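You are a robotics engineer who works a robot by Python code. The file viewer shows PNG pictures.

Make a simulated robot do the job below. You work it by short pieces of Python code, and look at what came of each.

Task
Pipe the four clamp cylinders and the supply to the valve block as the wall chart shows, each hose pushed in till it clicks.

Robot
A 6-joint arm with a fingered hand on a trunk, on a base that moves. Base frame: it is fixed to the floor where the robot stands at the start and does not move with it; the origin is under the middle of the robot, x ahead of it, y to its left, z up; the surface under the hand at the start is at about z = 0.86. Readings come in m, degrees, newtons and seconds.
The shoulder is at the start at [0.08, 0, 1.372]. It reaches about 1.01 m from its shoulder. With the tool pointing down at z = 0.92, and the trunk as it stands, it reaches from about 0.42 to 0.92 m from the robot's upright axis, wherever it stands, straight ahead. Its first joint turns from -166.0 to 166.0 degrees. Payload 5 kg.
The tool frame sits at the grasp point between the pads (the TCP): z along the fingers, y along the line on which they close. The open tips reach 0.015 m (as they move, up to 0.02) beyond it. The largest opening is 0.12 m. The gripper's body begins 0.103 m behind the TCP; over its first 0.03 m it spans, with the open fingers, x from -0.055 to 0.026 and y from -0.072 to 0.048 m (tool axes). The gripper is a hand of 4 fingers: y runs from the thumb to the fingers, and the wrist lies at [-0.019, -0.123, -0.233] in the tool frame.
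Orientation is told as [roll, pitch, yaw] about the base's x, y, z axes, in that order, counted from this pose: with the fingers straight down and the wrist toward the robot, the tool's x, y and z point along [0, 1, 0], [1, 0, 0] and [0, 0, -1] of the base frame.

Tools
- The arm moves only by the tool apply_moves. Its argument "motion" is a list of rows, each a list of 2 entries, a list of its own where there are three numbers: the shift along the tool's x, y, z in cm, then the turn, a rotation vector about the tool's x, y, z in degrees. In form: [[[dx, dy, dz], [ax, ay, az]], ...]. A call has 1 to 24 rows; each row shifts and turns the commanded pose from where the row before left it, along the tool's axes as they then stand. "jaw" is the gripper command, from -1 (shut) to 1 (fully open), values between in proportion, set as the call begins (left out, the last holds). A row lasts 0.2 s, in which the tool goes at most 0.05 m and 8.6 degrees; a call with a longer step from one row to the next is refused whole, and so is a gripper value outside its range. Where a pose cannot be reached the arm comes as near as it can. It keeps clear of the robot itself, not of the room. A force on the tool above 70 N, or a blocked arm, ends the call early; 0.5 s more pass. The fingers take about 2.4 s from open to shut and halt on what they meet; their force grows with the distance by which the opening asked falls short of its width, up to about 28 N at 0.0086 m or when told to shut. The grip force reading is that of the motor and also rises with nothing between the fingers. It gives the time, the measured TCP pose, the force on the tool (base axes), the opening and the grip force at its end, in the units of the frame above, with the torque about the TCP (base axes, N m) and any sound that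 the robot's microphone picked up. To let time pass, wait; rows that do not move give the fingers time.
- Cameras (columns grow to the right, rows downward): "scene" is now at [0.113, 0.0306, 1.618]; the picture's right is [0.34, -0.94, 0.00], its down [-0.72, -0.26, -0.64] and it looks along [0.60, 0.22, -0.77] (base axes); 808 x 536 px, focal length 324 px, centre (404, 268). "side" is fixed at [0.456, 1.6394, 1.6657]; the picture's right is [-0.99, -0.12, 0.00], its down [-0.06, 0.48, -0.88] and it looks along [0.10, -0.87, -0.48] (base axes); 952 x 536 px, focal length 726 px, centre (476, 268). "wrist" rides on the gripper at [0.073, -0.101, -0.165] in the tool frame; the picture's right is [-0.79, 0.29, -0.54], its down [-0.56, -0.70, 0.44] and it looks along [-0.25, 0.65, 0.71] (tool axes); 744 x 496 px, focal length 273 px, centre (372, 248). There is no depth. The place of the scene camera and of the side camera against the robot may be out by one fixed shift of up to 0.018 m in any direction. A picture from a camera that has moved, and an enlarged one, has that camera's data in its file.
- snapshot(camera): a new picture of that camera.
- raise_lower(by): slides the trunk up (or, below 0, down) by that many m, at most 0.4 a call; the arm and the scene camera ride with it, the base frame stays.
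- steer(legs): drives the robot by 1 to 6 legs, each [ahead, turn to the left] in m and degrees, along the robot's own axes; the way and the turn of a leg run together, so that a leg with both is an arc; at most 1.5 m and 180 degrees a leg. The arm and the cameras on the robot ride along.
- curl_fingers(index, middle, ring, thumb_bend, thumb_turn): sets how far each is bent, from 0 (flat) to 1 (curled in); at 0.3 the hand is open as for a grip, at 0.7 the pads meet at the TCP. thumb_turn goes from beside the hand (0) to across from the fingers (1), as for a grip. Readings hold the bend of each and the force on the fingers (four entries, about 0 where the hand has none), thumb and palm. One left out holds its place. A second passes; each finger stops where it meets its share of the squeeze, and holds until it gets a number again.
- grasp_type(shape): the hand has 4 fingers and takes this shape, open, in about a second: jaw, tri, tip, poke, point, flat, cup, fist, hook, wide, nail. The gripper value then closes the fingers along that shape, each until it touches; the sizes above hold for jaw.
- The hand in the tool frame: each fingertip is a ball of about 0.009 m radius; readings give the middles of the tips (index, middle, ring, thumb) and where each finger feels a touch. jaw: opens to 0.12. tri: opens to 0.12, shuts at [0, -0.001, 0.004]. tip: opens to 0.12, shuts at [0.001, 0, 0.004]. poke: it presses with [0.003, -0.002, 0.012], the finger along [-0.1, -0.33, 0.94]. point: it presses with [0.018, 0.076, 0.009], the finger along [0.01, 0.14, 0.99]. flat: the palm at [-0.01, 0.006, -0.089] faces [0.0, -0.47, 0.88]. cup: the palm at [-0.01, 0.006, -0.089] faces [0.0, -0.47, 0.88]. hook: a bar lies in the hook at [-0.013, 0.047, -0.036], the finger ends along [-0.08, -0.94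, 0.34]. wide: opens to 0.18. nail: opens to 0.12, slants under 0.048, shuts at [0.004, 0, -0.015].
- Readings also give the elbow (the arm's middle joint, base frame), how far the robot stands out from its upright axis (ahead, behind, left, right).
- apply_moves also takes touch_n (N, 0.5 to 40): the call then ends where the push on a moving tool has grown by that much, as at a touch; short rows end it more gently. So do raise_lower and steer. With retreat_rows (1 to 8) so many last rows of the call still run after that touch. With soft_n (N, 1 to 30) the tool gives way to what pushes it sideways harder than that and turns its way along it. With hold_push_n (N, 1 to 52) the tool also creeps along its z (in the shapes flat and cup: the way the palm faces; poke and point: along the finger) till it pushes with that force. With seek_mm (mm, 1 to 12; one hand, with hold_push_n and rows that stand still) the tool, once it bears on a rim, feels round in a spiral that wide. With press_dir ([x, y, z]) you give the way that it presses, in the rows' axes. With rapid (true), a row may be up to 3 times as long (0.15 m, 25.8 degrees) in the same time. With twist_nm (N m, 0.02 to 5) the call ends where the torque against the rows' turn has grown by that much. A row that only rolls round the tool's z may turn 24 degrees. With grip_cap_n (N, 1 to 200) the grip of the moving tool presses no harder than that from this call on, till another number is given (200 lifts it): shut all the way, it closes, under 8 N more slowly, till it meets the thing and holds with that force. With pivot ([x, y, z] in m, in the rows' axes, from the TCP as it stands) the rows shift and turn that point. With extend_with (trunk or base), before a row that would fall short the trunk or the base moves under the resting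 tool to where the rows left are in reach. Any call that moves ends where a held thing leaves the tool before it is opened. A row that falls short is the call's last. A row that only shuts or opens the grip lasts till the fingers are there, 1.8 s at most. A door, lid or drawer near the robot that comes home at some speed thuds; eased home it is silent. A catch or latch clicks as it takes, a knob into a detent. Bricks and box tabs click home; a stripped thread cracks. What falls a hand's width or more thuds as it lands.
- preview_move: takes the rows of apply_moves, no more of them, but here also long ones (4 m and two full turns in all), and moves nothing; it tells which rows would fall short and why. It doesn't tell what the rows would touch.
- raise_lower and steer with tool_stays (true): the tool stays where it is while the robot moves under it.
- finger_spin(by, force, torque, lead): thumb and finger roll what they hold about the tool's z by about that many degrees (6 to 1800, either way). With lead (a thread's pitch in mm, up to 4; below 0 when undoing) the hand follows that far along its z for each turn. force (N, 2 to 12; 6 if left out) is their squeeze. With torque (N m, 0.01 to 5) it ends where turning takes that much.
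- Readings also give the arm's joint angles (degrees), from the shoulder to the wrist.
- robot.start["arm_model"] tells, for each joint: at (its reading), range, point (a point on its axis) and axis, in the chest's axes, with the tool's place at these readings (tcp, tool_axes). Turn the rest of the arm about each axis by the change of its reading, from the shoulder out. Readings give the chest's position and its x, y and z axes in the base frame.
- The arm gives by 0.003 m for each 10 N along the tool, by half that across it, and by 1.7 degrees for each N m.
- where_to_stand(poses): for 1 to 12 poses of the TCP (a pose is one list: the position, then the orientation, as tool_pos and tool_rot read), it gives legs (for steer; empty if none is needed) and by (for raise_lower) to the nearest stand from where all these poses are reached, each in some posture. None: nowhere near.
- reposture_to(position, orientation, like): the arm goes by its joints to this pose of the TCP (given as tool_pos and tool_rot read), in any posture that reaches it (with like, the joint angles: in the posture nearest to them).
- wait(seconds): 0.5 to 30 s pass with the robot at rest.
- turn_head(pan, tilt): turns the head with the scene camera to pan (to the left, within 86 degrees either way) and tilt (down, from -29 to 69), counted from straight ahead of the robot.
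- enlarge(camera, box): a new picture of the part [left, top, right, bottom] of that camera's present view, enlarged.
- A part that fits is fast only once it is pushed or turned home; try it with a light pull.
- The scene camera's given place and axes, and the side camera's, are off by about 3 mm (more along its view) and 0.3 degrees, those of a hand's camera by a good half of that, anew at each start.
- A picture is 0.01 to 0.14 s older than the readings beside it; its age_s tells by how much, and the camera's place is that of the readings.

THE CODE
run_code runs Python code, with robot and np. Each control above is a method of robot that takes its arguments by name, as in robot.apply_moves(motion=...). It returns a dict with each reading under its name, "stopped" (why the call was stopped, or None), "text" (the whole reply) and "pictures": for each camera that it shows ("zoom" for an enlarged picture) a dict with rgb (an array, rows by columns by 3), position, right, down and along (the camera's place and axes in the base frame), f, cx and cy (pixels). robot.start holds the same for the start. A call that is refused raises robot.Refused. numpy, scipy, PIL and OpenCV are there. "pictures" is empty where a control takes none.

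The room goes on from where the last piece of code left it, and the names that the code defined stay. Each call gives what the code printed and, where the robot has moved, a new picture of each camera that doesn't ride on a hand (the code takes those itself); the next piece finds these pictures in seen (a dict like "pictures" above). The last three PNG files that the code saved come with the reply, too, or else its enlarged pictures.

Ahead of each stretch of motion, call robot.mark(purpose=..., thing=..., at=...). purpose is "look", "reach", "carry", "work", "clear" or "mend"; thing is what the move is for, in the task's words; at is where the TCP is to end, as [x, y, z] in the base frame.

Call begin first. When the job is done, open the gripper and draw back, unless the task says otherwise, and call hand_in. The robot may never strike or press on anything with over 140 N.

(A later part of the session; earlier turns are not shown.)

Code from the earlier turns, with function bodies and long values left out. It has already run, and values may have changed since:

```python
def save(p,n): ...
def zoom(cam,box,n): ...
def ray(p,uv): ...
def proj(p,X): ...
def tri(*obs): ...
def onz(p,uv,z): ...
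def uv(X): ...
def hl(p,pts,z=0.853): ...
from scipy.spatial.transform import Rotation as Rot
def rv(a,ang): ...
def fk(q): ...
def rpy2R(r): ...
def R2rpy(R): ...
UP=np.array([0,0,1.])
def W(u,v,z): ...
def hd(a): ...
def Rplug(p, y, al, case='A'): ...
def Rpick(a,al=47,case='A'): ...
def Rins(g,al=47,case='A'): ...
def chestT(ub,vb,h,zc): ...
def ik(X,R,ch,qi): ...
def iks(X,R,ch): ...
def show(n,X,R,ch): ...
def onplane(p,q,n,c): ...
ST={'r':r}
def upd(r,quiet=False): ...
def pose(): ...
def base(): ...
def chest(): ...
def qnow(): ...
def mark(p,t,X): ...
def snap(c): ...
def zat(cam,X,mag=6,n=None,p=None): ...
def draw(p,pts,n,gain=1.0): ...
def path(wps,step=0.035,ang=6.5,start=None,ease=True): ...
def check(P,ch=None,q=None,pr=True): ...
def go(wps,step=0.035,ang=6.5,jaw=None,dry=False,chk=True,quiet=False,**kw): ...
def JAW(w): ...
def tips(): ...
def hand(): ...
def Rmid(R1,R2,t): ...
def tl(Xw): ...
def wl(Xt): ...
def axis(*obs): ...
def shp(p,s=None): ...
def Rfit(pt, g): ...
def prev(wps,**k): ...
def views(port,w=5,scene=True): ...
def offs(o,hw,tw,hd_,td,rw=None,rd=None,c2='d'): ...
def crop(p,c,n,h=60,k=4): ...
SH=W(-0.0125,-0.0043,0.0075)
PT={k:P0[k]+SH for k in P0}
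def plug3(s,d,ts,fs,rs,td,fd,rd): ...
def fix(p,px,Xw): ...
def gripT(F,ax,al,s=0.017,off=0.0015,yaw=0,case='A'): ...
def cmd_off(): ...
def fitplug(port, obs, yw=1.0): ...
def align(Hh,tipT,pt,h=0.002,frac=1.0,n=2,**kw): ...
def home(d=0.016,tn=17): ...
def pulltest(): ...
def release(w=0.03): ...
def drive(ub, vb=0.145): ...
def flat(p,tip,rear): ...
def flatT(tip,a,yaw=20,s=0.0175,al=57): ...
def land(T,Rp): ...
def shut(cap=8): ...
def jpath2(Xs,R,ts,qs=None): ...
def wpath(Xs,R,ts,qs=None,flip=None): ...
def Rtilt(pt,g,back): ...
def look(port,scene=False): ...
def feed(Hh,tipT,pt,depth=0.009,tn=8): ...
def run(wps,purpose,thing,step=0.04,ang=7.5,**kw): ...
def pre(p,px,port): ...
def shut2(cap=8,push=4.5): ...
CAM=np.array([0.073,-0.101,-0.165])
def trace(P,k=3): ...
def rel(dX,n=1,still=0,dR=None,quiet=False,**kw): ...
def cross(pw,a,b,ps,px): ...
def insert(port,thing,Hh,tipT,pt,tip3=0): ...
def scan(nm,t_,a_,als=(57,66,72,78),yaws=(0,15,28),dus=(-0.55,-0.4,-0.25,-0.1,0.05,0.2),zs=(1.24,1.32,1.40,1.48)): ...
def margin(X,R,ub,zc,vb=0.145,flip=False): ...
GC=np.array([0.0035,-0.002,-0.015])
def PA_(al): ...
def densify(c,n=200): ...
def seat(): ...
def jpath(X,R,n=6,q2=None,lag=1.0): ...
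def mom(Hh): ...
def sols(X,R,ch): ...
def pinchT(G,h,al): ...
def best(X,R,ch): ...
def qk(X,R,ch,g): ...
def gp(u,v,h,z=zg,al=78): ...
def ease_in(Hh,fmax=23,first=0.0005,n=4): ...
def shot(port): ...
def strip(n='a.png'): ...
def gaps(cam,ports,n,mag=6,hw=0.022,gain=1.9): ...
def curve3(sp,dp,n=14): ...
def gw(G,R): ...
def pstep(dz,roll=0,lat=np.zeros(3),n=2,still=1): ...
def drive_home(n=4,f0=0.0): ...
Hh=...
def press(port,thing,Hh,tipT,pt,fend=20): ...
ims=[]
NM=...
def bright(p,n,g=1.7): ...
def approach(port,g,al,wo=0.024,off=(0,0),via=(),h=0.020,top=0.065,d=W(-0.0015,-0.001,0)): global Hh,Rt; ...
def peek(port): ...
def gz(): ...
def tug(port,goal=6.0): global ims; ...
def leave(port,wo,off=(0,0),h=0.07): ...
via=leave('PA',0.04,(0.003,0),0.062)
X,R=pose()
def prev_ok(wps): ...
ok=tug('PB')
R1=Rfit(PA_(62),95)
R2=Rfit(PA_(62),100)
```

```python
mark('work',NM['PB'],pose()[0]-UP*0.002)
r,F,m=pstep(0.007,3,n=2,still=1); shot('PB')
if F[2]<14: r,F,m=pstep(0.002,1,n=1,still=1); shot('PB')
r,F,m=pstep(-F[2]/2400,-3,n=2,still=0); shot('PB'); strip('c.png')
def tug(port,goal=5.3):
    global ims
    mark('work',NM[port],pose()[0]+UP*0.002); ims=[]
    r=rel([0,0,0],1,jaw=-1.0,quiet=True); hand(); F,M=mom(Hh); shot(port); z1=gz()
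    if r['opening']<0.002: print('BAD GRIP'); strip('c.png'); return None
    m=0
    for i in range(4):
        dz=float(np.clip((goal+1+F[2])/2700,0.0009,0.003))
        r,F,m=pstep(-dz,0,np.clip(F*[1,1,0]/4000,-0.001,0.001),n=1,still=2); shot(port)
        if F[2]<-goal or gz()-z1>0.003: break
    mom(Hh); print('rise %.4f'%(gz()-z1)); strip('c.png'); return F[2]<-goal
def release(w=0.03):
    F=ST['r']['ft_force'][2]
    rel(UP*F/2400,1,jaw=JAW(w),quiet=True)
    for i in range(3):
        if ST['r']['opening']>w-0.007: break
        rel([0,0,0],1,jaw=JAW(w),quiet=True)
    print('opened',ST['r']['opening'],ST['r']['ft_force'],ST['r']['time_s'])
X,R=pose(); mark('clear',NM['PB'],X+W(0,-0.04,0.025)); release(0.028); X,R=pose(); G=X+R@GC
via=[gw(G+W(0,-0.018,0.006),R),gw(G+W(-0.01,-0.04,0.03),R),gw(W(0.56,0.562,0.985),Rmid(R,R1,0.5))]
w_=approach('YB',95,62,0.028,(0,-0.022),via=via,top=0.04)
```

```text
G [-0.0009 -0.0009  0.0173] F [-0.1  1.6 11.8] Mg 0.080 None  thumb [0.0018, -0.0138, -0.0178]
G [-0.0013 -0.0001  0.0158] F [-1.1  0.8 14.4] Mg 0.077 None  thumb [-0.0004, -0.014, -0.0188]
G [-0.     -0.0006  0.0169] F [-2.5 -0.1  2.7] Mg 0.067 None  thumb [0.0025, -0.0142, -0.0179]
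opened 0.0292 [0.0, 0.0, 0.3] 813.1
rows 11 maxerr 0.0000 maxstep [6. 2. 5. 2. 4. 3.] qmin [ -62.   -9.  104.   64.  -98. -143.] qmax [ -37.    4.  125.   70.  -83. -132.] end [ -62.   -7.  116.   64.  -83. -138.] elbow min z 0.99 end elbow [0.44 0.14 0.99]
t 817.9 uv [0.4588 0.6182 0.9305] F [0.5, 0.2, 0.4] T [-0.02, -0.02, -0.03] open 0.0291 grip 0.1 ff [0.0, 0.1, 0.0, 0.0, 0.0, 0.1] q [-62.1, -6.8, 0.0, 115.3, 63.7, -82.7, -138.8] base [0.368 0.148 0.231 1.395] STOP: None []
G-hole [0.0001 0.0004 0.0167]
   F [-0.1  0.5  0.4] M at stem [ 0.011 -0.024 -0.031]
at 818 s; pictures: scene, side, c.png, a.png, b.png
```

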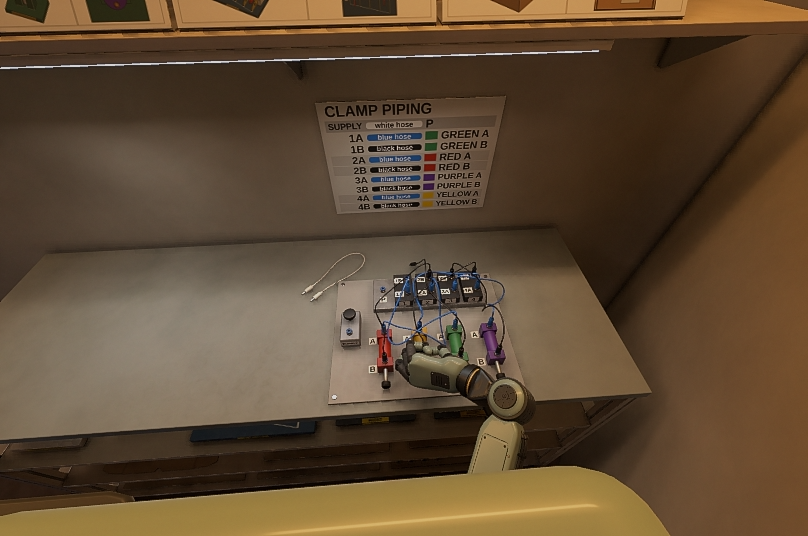

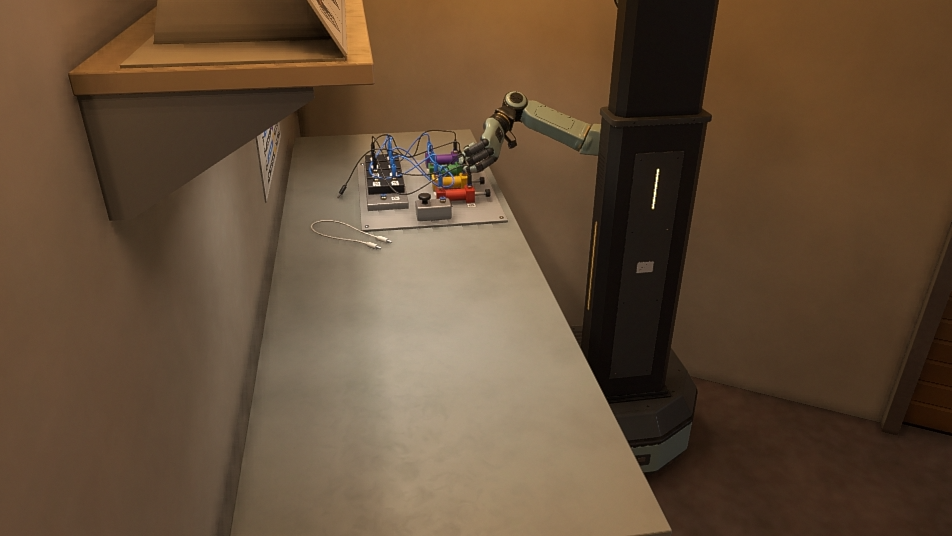

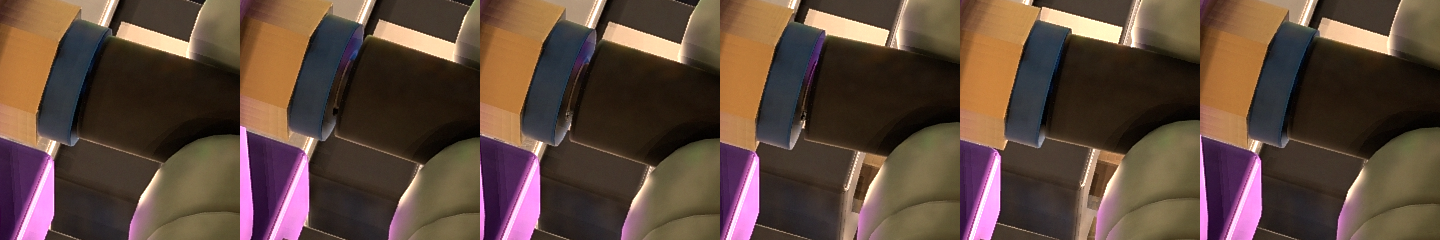

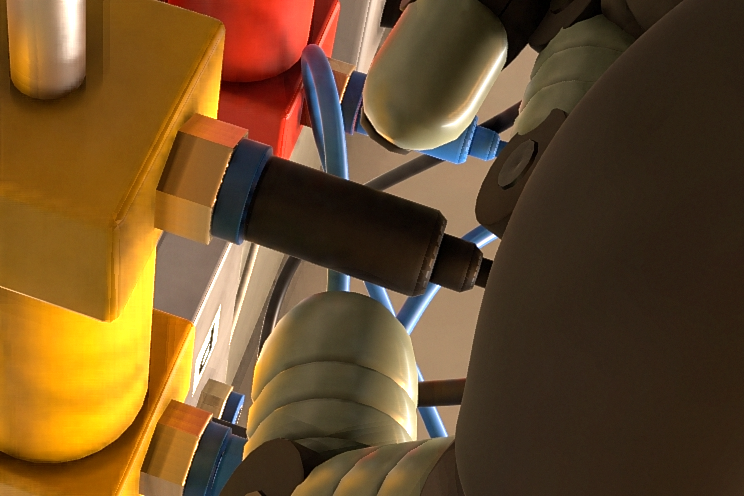

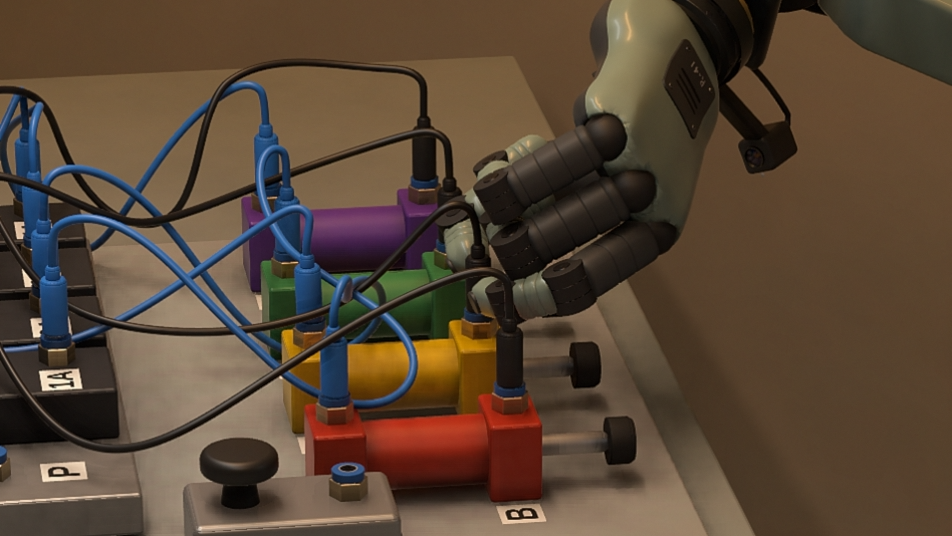

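```python
ok=tug('YB'); print(ok)
if ok and ST['r']['ft_force'][2]>-8.5:
    X,R=pose(); mark('clear',NM['YB'],X+W(0,-0.04,0.025)); release(0.028); X,R=pose(); G=X+R@GC
    via=[gw(G+W(0,-0.018,0.006),R),gw(G+W(-0.01,-0.038,0.028),R)]
    w_=approach('RB',100,62,0.028,(0.002,-0.024),via=via,top=0.035)
```

```text
tips [0.005, 0.0092, -0.0151] [0.0029, -0.015, -0.0163] touch [[0.0047, 0.0035, -0.0147], None, None, [0.0037, -0.0093, -0.017]] bend [0.75, 0.97, 0.99, 0.48, 1.0]
   F [-0.5 -0.8  0.6] M at stem [ 0.074  0.03  -0.009]
G [-0.0006  0.0007  0.0183] F [ 0.7  0.4 -8.4] Mg 0.001 None  thumb [0.004, -0.016, -0.0174]
   F [ 0.7  0.4 -8.4] M at stem [-0.002  0.013 -0.013]
rise 0.0017
True
opened 0.0294 [0.0, 0.1, 0.2] 822.2
rows 8 maxerr 0.0000 maxstep [7. 2. 4. 3. 4. 3.] qmin [ -77.  -12.  116.   59.  -86. -139.] qmax [ -60.   -7.  126.   64.  -75. -130.] end [ -77.   -9.  118.   60.  -75. -134.] elbow min z 0.99 end elbow [0.44 0.12 0.99]
t 826.4 uv [0.3656 0.6163 0.9343] F [0.1, -0.3, -0.6] T [0.0, -0.02, -0.01] open 0.0283 grip 0.1 ff [0.0, 0.0, 0.0, 0.0, 0.0, 0.0] q [-76.5, -9.3, 0.0, 118.4, 59.3, -74.8, -133.7] base [0.368 0.148 0.231 1.395] STOP: None []
G-hole [ 0.0023 -0.0011  0.0203]
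   F [ 0.3  0.  -0.6] M at stem [ 0.011 -0.    -0.014]
at 826 s; pictures: scene, side, c.png, a.png, b.png
```

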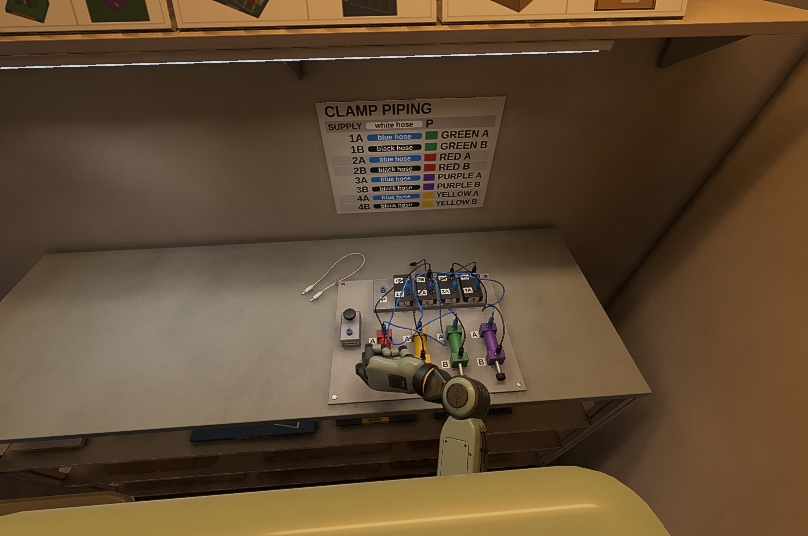

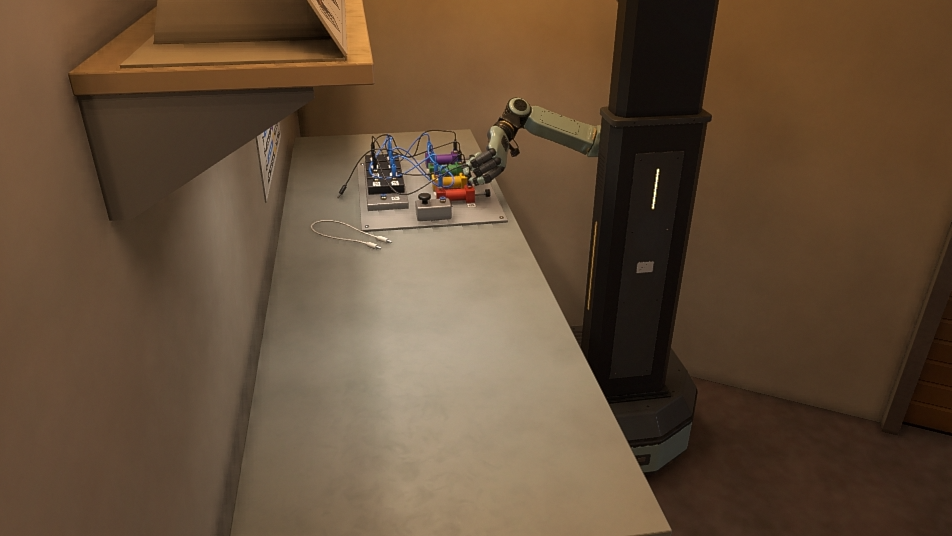

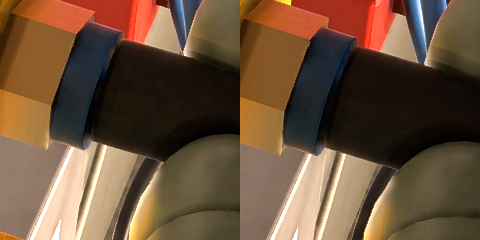

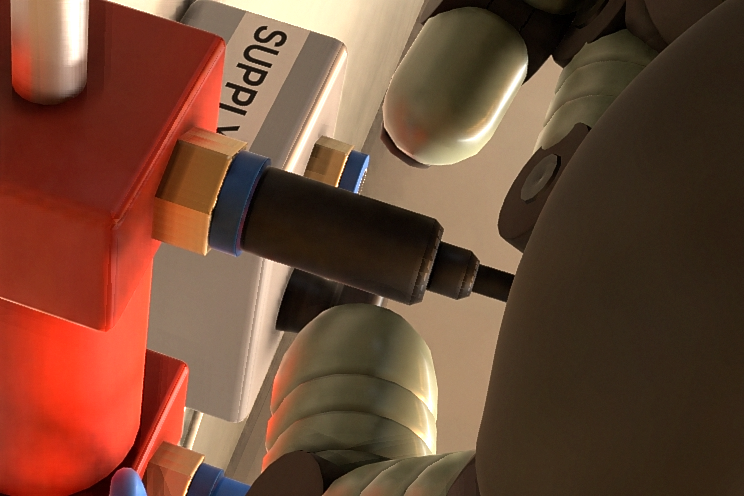

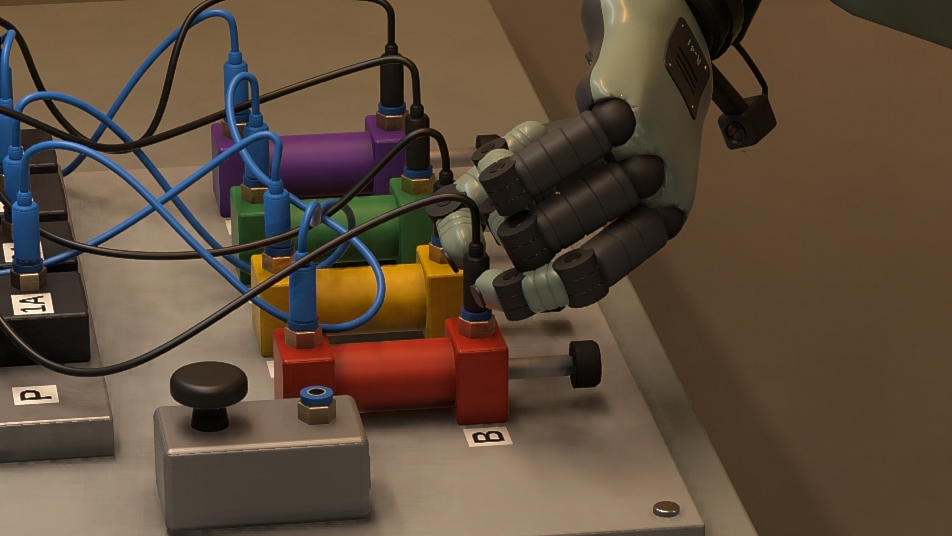

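```python
ok=tug('RB'); print(ok)
if ok and ST['r']['ft_force'][2]>-8.8:
    X,R=pose(); mark('clear',NM['RB'],X+W(0,-0.004,0.06)); release(0.04); X,R=pose(); G=X+R@GC
    via=[gw(G+W(0,-0.004,0.02),R),gw(G+W(0,0.0,0.058),R)]
    w_=approach('RA',92,58,0.044,(-0.002,-0.024),via=via,top=0.055,h=0.0185)
```

```text
tips [0.0058, 0.0092, -0.0154] [0.0035, -0.0151, -0.0166] touch [[0.0061, 0.0028, -0.0147], None, None, [0.0031, -0.0091, -0.017]] bend [0.75, 0.97, 0.99, 0.48, 1.0]
   F [-1.2  0.1  0.5] M at stem [-0.007  0.084  0.036]
G [-0.0004  0.      0.0216] F [ 1.4 -0.7 -5.2] Mg 0.040 None  thumb [0.0035, -0.0151, -0.0166]
G [-0.0003 -0.0001  0.0219] F [ 0.9  0.7 -7.1] Mg 0.063 None  thumb [0.0024, -0.0159, -0.0168]
   F [ 0.9  0.7 -7.1] M at stem [-0.003  0.089  0.004]
rise 0.0018
True
opened 0.0411 [-0.2, -0.4, -0.2] 831.5
rows 8 maxerr 0.0000 maxstep [3. 4. 4. 5. 3. 6.] qmin [ -83.   -9.  110.   47.  -80. -133.] qmax [ -76.    0.  126.   59.  -67. -114.] end [ -83.    0.  110.   50.  -67. -121.] elbow min z 0.99 end elbow [0.45 0.19 0.99]
t 835.9 uv [0.3663 0.6968 0.9326] F [-1.1, 0.6, 0.5] T [-0.01, -0.01, -0.01] open 0.0435 grip 0.0 ff [0.0, 0.0, 0.1, 0.0, 0.0, 0.0] q [-82.7, 0.1, 0.0, 110.9, 49.0, -67.4, -120.7] base [0.368 0.148 0.231 1.397] STOP: None []
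G-hole [ 0.001  -0.0008  0.0196]
   F [-0.9 -0.9  0.5] M at stem [ 0.03  -0.028  0.003]
at 836 s; pictures: scene, side, c.png, a.png, b.png
```

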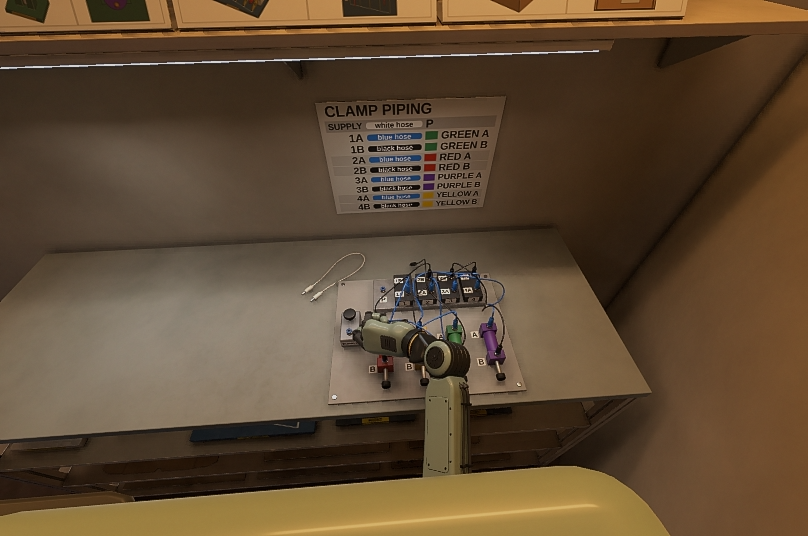

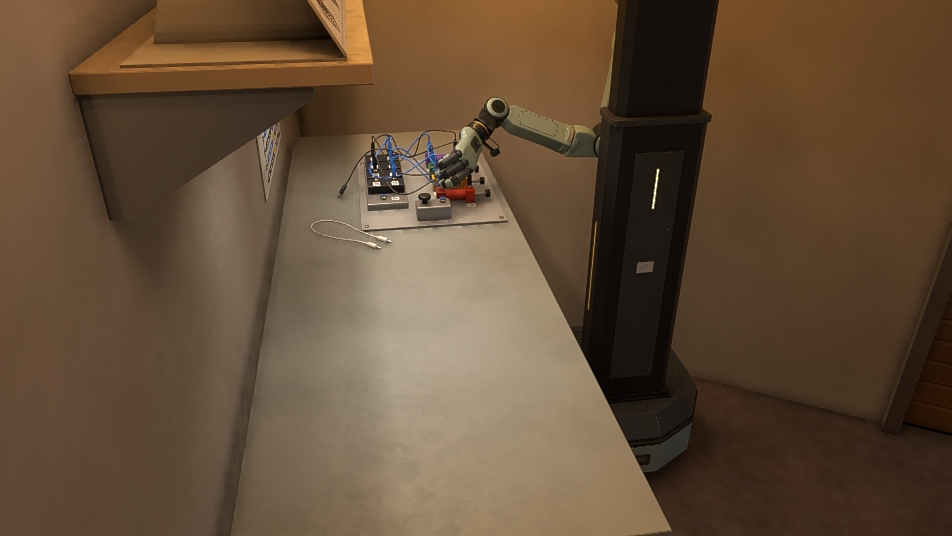

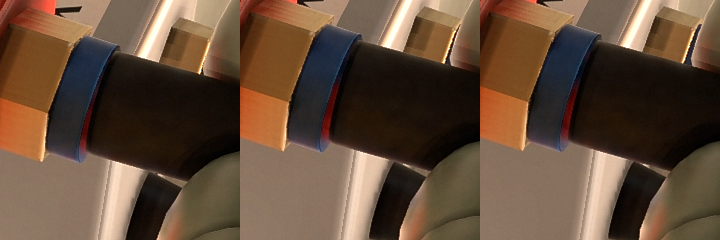

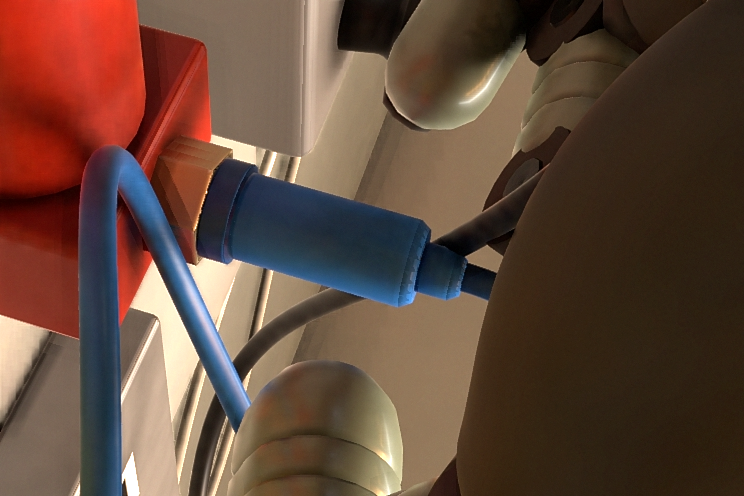

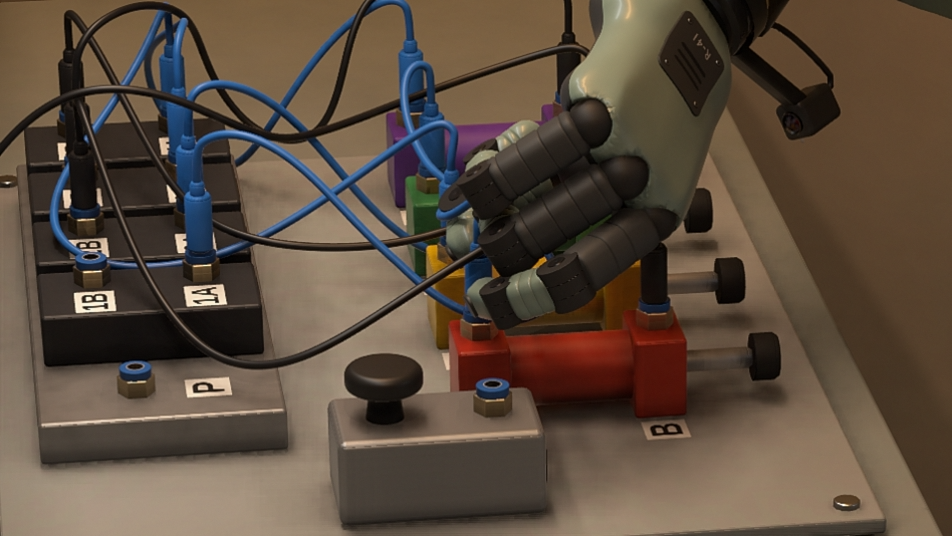

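```python
ok=tug('RA'); print(ok)
ch=chest()
for ub,zc in ((0.368,1.396),(0.368,1.30),(0.30,1.30),(0.25,1.30)):
    ch=chestT(ub,0.147,0,zc); print(ub,zc)
    for k,g,al in (('1A',-28,56),('1B',-25,60),('2A',-33,54),('2B',-25,54),('4A',-33,52),('4B',-25,52)):
        R_=Rfit(PA_(al),g); X_=PT[k]+UP*0.02-R_@GC; print('   ',k,qk(X_,R_,ch,(-60,-90,0)),uv(X_+R_@CAM).round(3))
```

```text
tips [0.0053, 0.0076, -0.0154] [0.0024, -0.0154, -0.0167] touch [[0.0044, 0.0021, -0.0133], None, None, [0.0027, -0.0106, -0.0163]] bend [0.75, 0.97, 0.99, 0.48, 1.0]
   F [-0.9  0.9  1. ] M at stem [ 0.008  0.055 -0.009]
G [0.0004 0.0003 0.0206] F [-0.8 -0.6 -3.7] Mg 0.080 None  thumb [0.0024, -0.0154, -0.0167]
G [0.     0.0004 0.0199] F [-0.3 -1.2 -6.5] Mg 0.056 None  thumb [0.0024, -0.0154, -0.0167]
   F [-0.3 -1.2 -6.5] M at stem [-0.024  0.046 -0.022]
rise -0.0002
True
0.368 1.396
    1A (12, [-109, 48, 38, -63, -92, 28]) [0.251 0.793 0.972]
    1B None [0.251 0.835 0.961]
    2A (15, [-102, 47, 41, -62, -91, 27]) [0.318 0.81  0.978]
    2B (4, [-102, 54, 26, -63, -80, 29]) [0.318 0.833 0.979]
    4A (27, [-91, 42, 51, -60, -83, 17]) [0.451 0.809 0.984]
    4B (15, [-90, 47, 41, -60, -73, 17]) [0.452 0.832 0.985]
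0.368 1.3
    1A (16, [-109, 47, 56, -65, -99, 13]) [0.251 0.793 0.972]
    1B (6, [-108, 59, 29, -66, -91, 22]) [0.251 0.835 0.961]
    2A (16, [-102, 46, 58, -63, -99, 12]) [0.318 0.81  0.978]
    2B (24, [-102, 51, 49, -61, -89, 12]) [0.318 0.833 0.979]
    4A (25, [-91, 43, 65, -59, -90, 4]) [0.451 0.809 0.984]
    4B (33, [-90, 47, 57, -57, -82, 3]) [0.452 0.832 0.985]
0.3 1.3
    1A (19, [-103, 43, 63, -64, -96, 7]) [0.251 0.793 0.972]
    1B (16, [-103, 53, 42, -66, -89, 13]) [0.251 0.835 0.961]
    2A (20, [-97, 44, 62, -62, -95, 8]) [0.318 0.81  0.978]
    2B (29, [-96, 48, 54, -60, -86, 7]) [0.318 0.833 0.979]
    4A (30, [-84, 44, 64, -57, -85, 2]) [0.451 0.809 0.984]
    4B (33, [-84, 48, 56, -55, -77, 1]) [0.452 0.832 0.985]
0.25 1.3
    1A (22, [-98, 42, 66, -63, -93, 4]) [0.251 0.793 0.972]
    1B (21, [-98, 51, 47, -66, -86, 10]) [0.251 0.835 0.961]
    2A (24, [-92, 44, 63, -61, -91, 5]) [0.318 0.81  0.978]
    2B (32, [-92, 48, 55, -59, -82, 4]) [0.318 0.833 0.979]
    4A (34, [-80, 45, 62, -56, -81, 0]) [0.451 0.809 0.984]
    4B (29, [-80, 49, 53, -53, -72, -1]) [0.452 0.832 0.985]
at 840 s; pictures: scene, side, c.png
```

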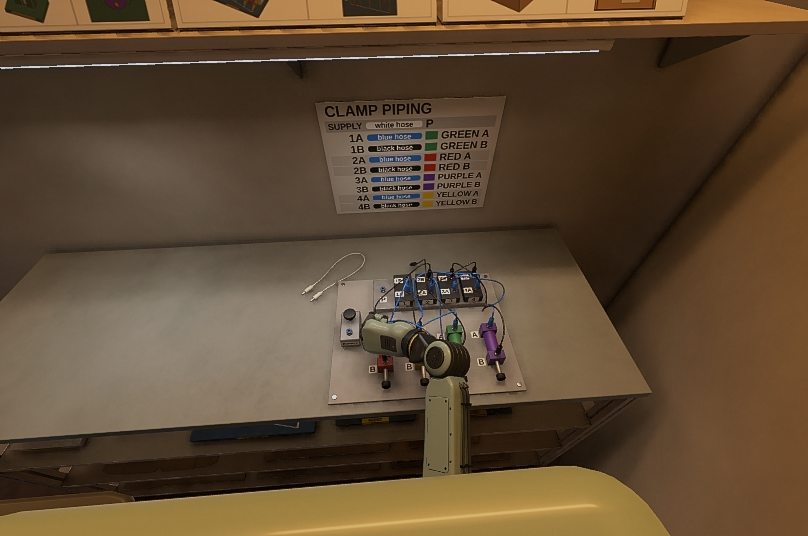

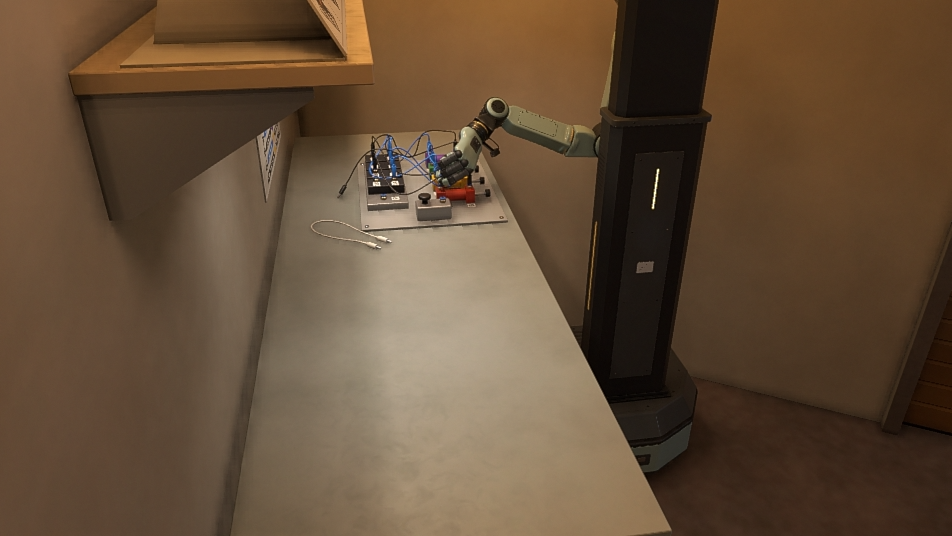

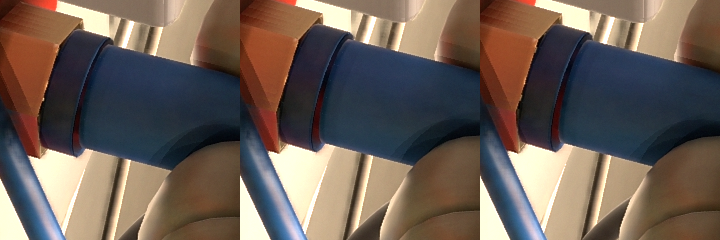

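```python
X,R=pose(); mark('clear',NM['RA'],X+W(0,-0.024,0.08)); release(0.044); X,R=pose(); G=X+R@GC
R1=Rfit(PA_(56),-28)
wps=[gw(G+W(-0.002,-0.022,0.004),R),gw(G+W(-0.002,-0.026,0.07),R),gw(W(0.43,0.70,1.10),Rfit(PA_(57),55)),gw(W(0.50,0.76,1.135),Rfit(PA_(57),12)),gw(W(0.535,0.806,1.14),R1)]
run(wps,'reach',NM['1A'],step=0.035,ang=8)
drive(0.262); upd(robot.raise_lower(by=-0.10))
s_=zat('scene',W(0.50,0.83,0.95)-SH,6,'a.png'); d_=zat('side',W(0.5,0.85,0.95)-SH,6,'b.png'); w_=zat('wrist',PT['1A']+UP*0.02,2,'c.png')
```

```text
opened 0.0464 [-0.7, 0.2, 0.3] 841.2
rows 20 maxerr 0.0000 maxstep [ 3.  4.  9.  9.  5. 10.] qmin [-101.   -2.   71.  -65. -100. -121.] qmax [-82.  48. 132.  49. -67.  -6.] end [-100.   48.   71.  -65. -100.   -6.] elbow min z 0.99 end elbow [0.39 0.47 1.15]
t 845.8 uv [0.5491 0.7992 1.1352] F [0.0, 0.0, 0.0] T [0.02, -0.02, -0.03] open 0.0445 grip 0.1 ff [0.0, 0.1, 0.0, 0.0, 0.0, 0.0] q [-100.5, 47.2, 0.0, 72.3, -65.1, -99.9, -5.9] base [0.368 0.148 0.231 1.394] STOP: None []
t 847.4 uv [0.4396 0.7986 1.1346] F [0.0, -0.2, 0.6] T [-0.03, -0.02, 0.03] open 0.0445 grip 0.0 ff [0.0, 0.0, 0.1, 0.0, 0.0, 0.0] q [-100.5, 47.1, 0.0, 72.6, -64.9, -99.8, -6.1] base [0.261 0.145 0.131 1.395] STOP: None []
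t 849.1 uv [0.4413 0.7988 1.0359] F [0.2, -0.6, 0.1] T [-0.02, -0.05, 0.04] open 0.0445 grip 0.1 ff [0.0, 0.1, 0.0, 0.0, 0.0, 0.1] q [-100.5, 47.2, 0.0, 72.6, -64.9, -99.8, -6.1] base [0.261 0.145 0.131 1.296] STOP: None []
at 849 s; pictures: scene, side, a.png, b.png, c.png
```

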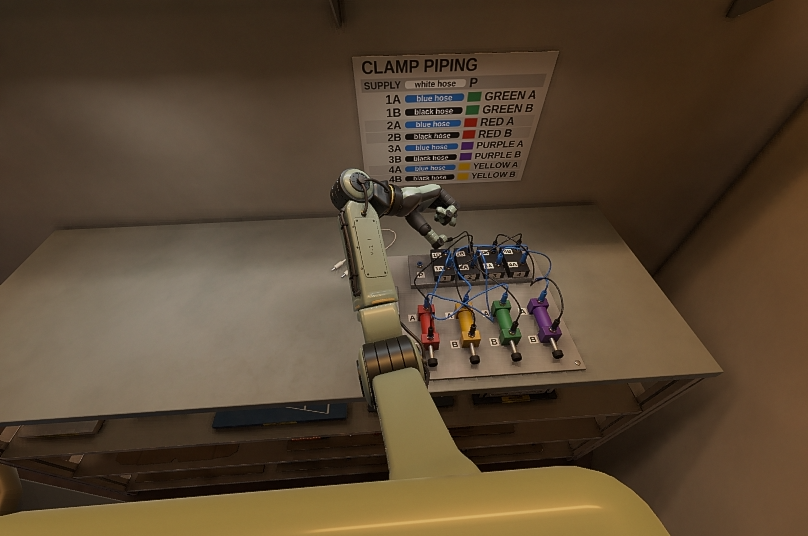

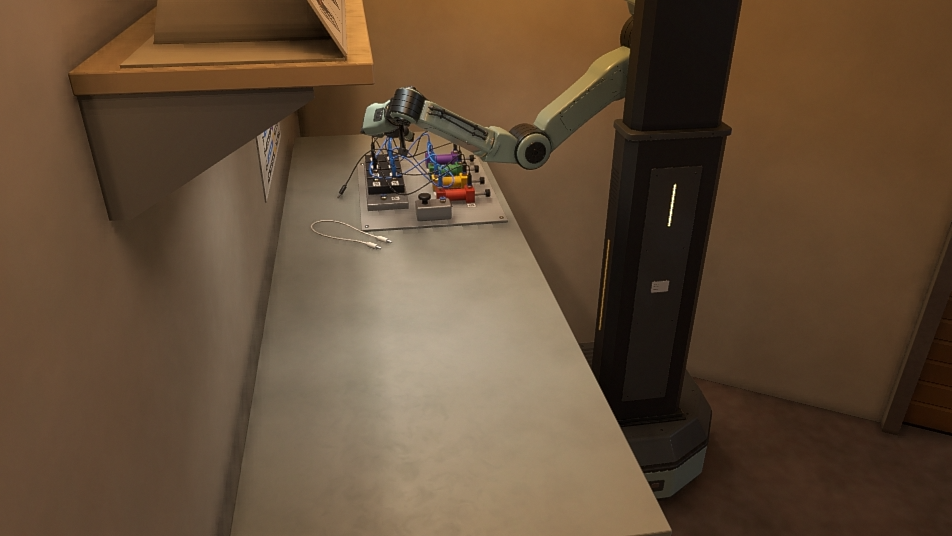

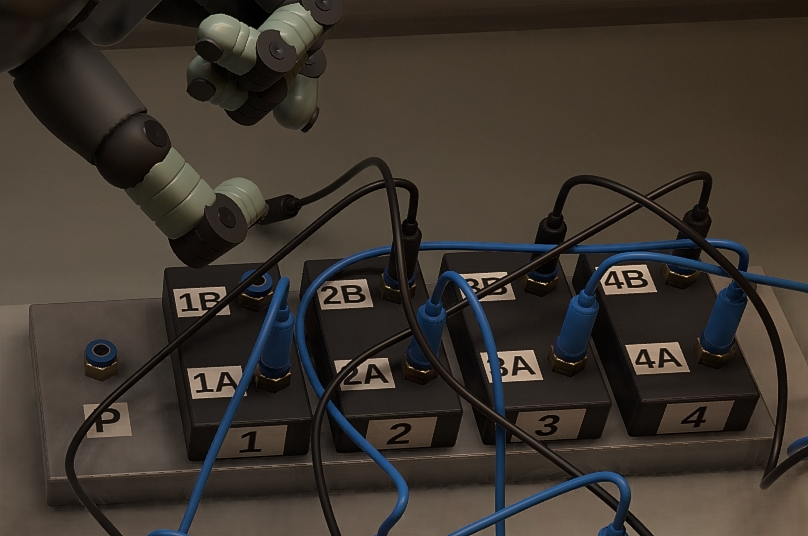

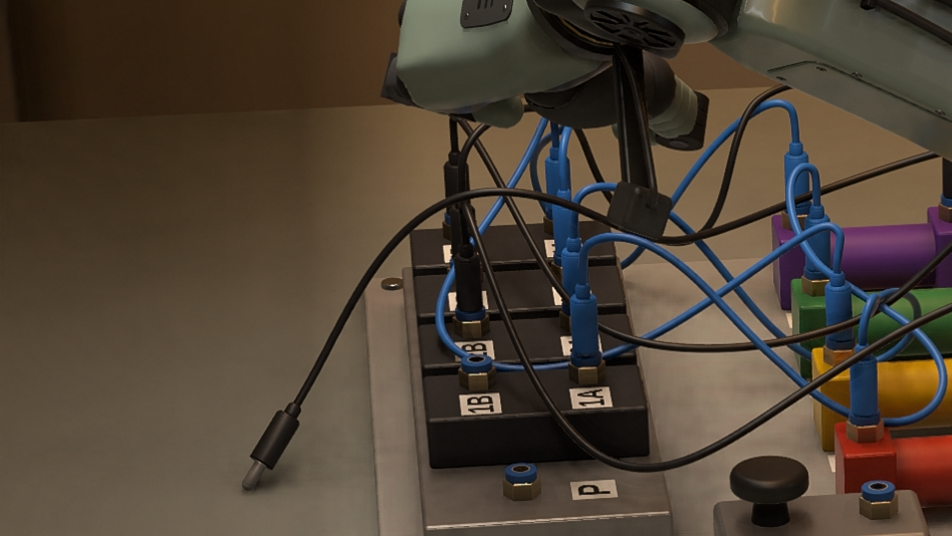

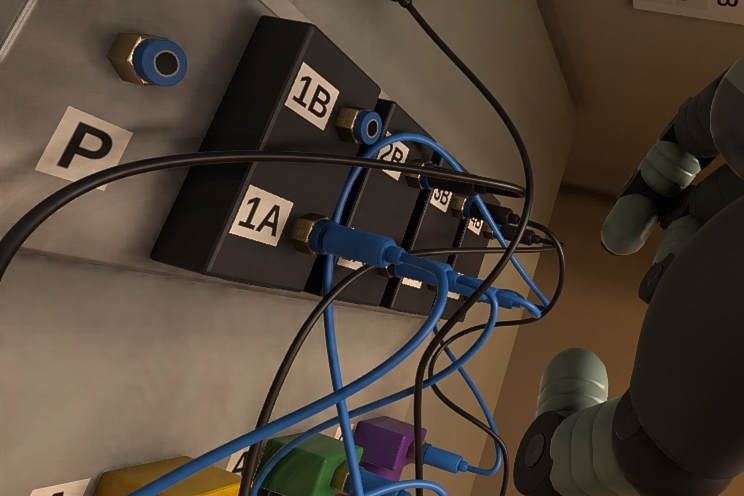

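```python
b=-hd(-28)*0.026
w_=approach('1A',-28,56,0.024,(uv(b)[0],uv(b)[1]),top=0.06,h=0.0225,d=W(-0.0003,-0.0003,-0.0009))
s_=zat('scene',PT['1A']-SH+UP*0.02,6,'c.png')
```

```text
rows 6 maxerr 0.0000 maxstep [1. 2. 4. 0. 1. 3.] qmin [-101.   42.   63.  -65. -100.   -6.] qmax [-99.  48.  72. -63. -94.   4.] end [-99.  42.  66. -63. -94.   4.] elbow min z 1.02 end elbow [0.29 0.44 1.02]
t 853.3 uv [0.4546 0.7985 0.9419] F [-0.2, 0.6, 0.2] T [0.01, -0.01, 0.03] open 0.0249 grip 0.0 ff [0.1, 0.1, 0.0, 0.0, 0.1, 0.0] q [-99.3, 42.3, 0.0, 65.8, -63.1, -93.9, 3.6] base [0.261 0.145 0.131 1.296] STOP: None []
G-hole [-0.0004 -0.0001  0.0225]
   F [-0.6 -0.   0.2] M at stem [ 0.012 -0.009  0.026]
at 853 s; pictures: scene, side, a.png, b.png, c.png
```

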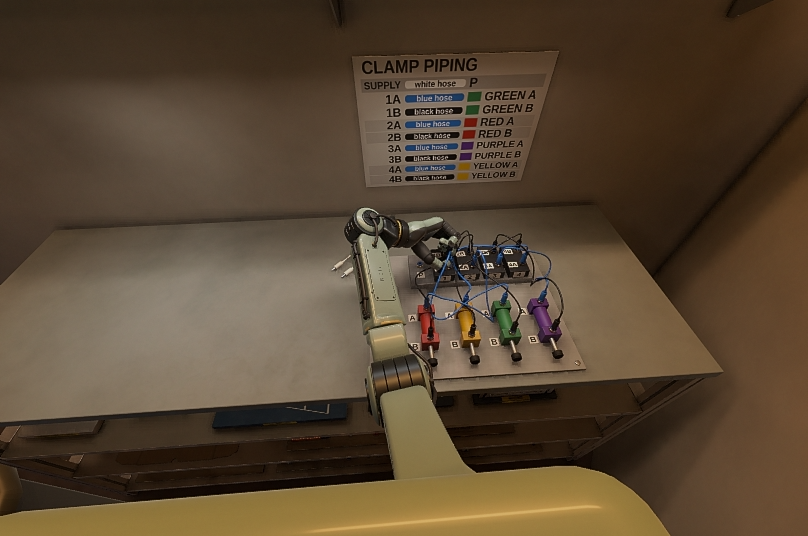

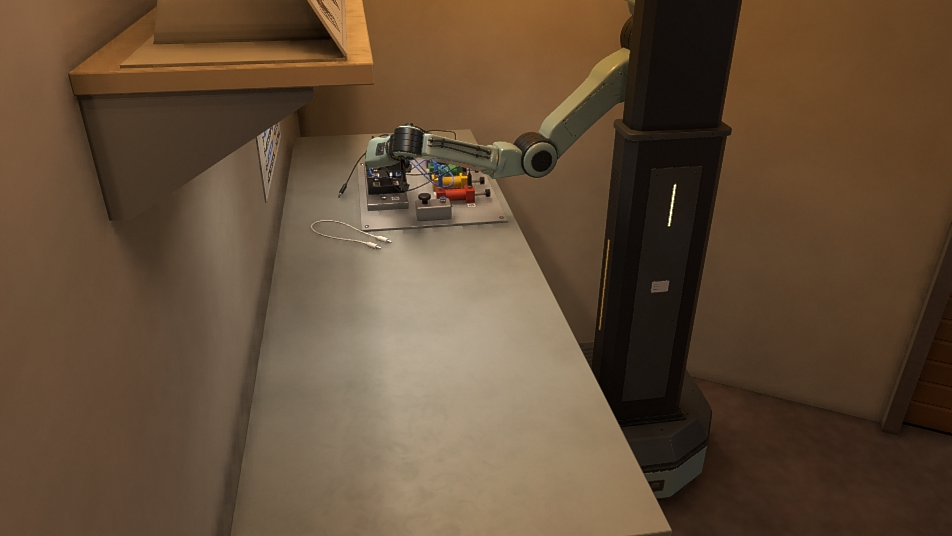

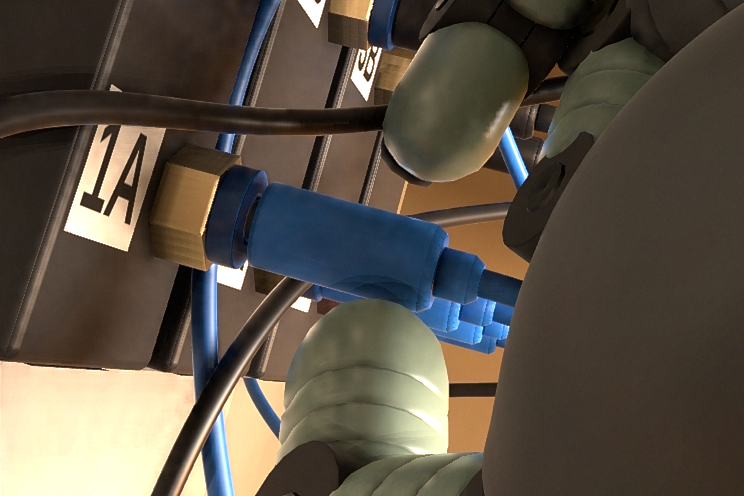

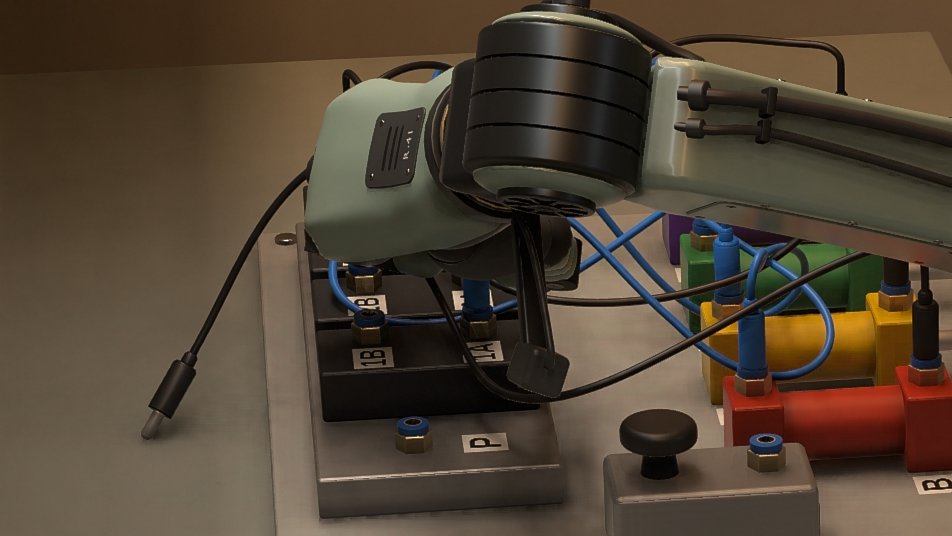

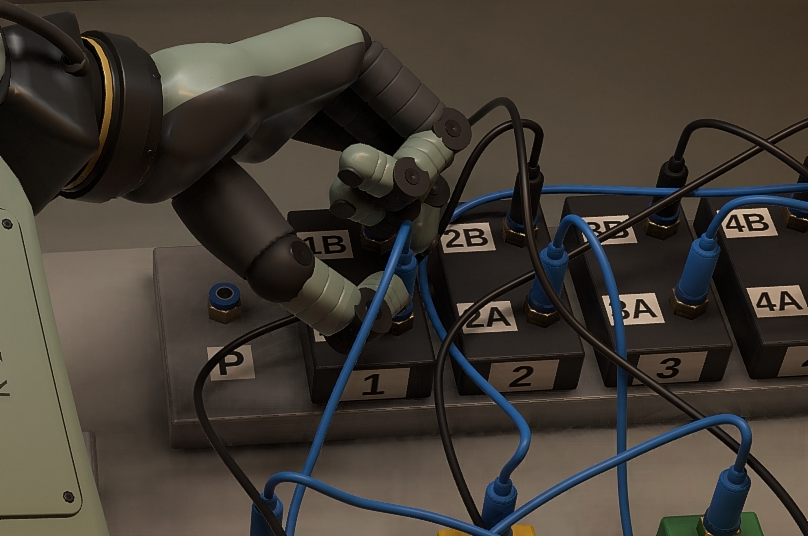

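```python
mark('mend',NM['1A'],pose()[0]+UP*0.015)
r=rel([0,0,0],1,jaw=-1.0,quiet=True); hand(); F,M=mom(Hh); z1=gz()
for i in range(5):
    r,F,m=pstep(-0.0045,0,np.clip(F*[1,1,0]/4000,-0.001,0.001),n=1,still=0)
    if gz()-z1>0.0128 or F[2]<-14: break
hand(); o=look('1A',True)
```

```text
tips [0.0053, 0.0092, -0.0152] [0.0028, -0.0153, -0.018] touch [[0.0067, 0.0032, -0.0132], None, None, [0.0022, -0.0088, -0.0154]] bend [0.75, 0.97, 0.99, 0.48, 1.0]
   F [0.8 2.9 0.7] M at stem [-0.031 -0.053  0.003]
G [-0.0004 -0.0003  0.0237] F [ 0.2  2.8 -6.9] Mg 0.140 None  thumb [0.0024, -0.0154, -0.0173]
G [-0.0005  0.0019  0.0322] F [-0.5  0.9  0.4] Mg 0.039 pop  thumb [0.0024, -0.0149, -0.0162]
G [-0.0001  0.0019  0.0359] F [ 0.1 -0.9  0.1] Mg -0.021 None  thumb [0.0007, -0.0144, -0.0158]
tips [0.006, 0.0084, -0.0138] [0.0007, -0.0144, -0.0158] touch [[0.005, 0.0022, -0.0134], None, None, [0.002, -0.0095, -0.0126]] bend [0.75, 1.0, 1.0, 0.48, 1.0]
at 857 s; pictures: scene, side, a.png, b.png, c.png
```

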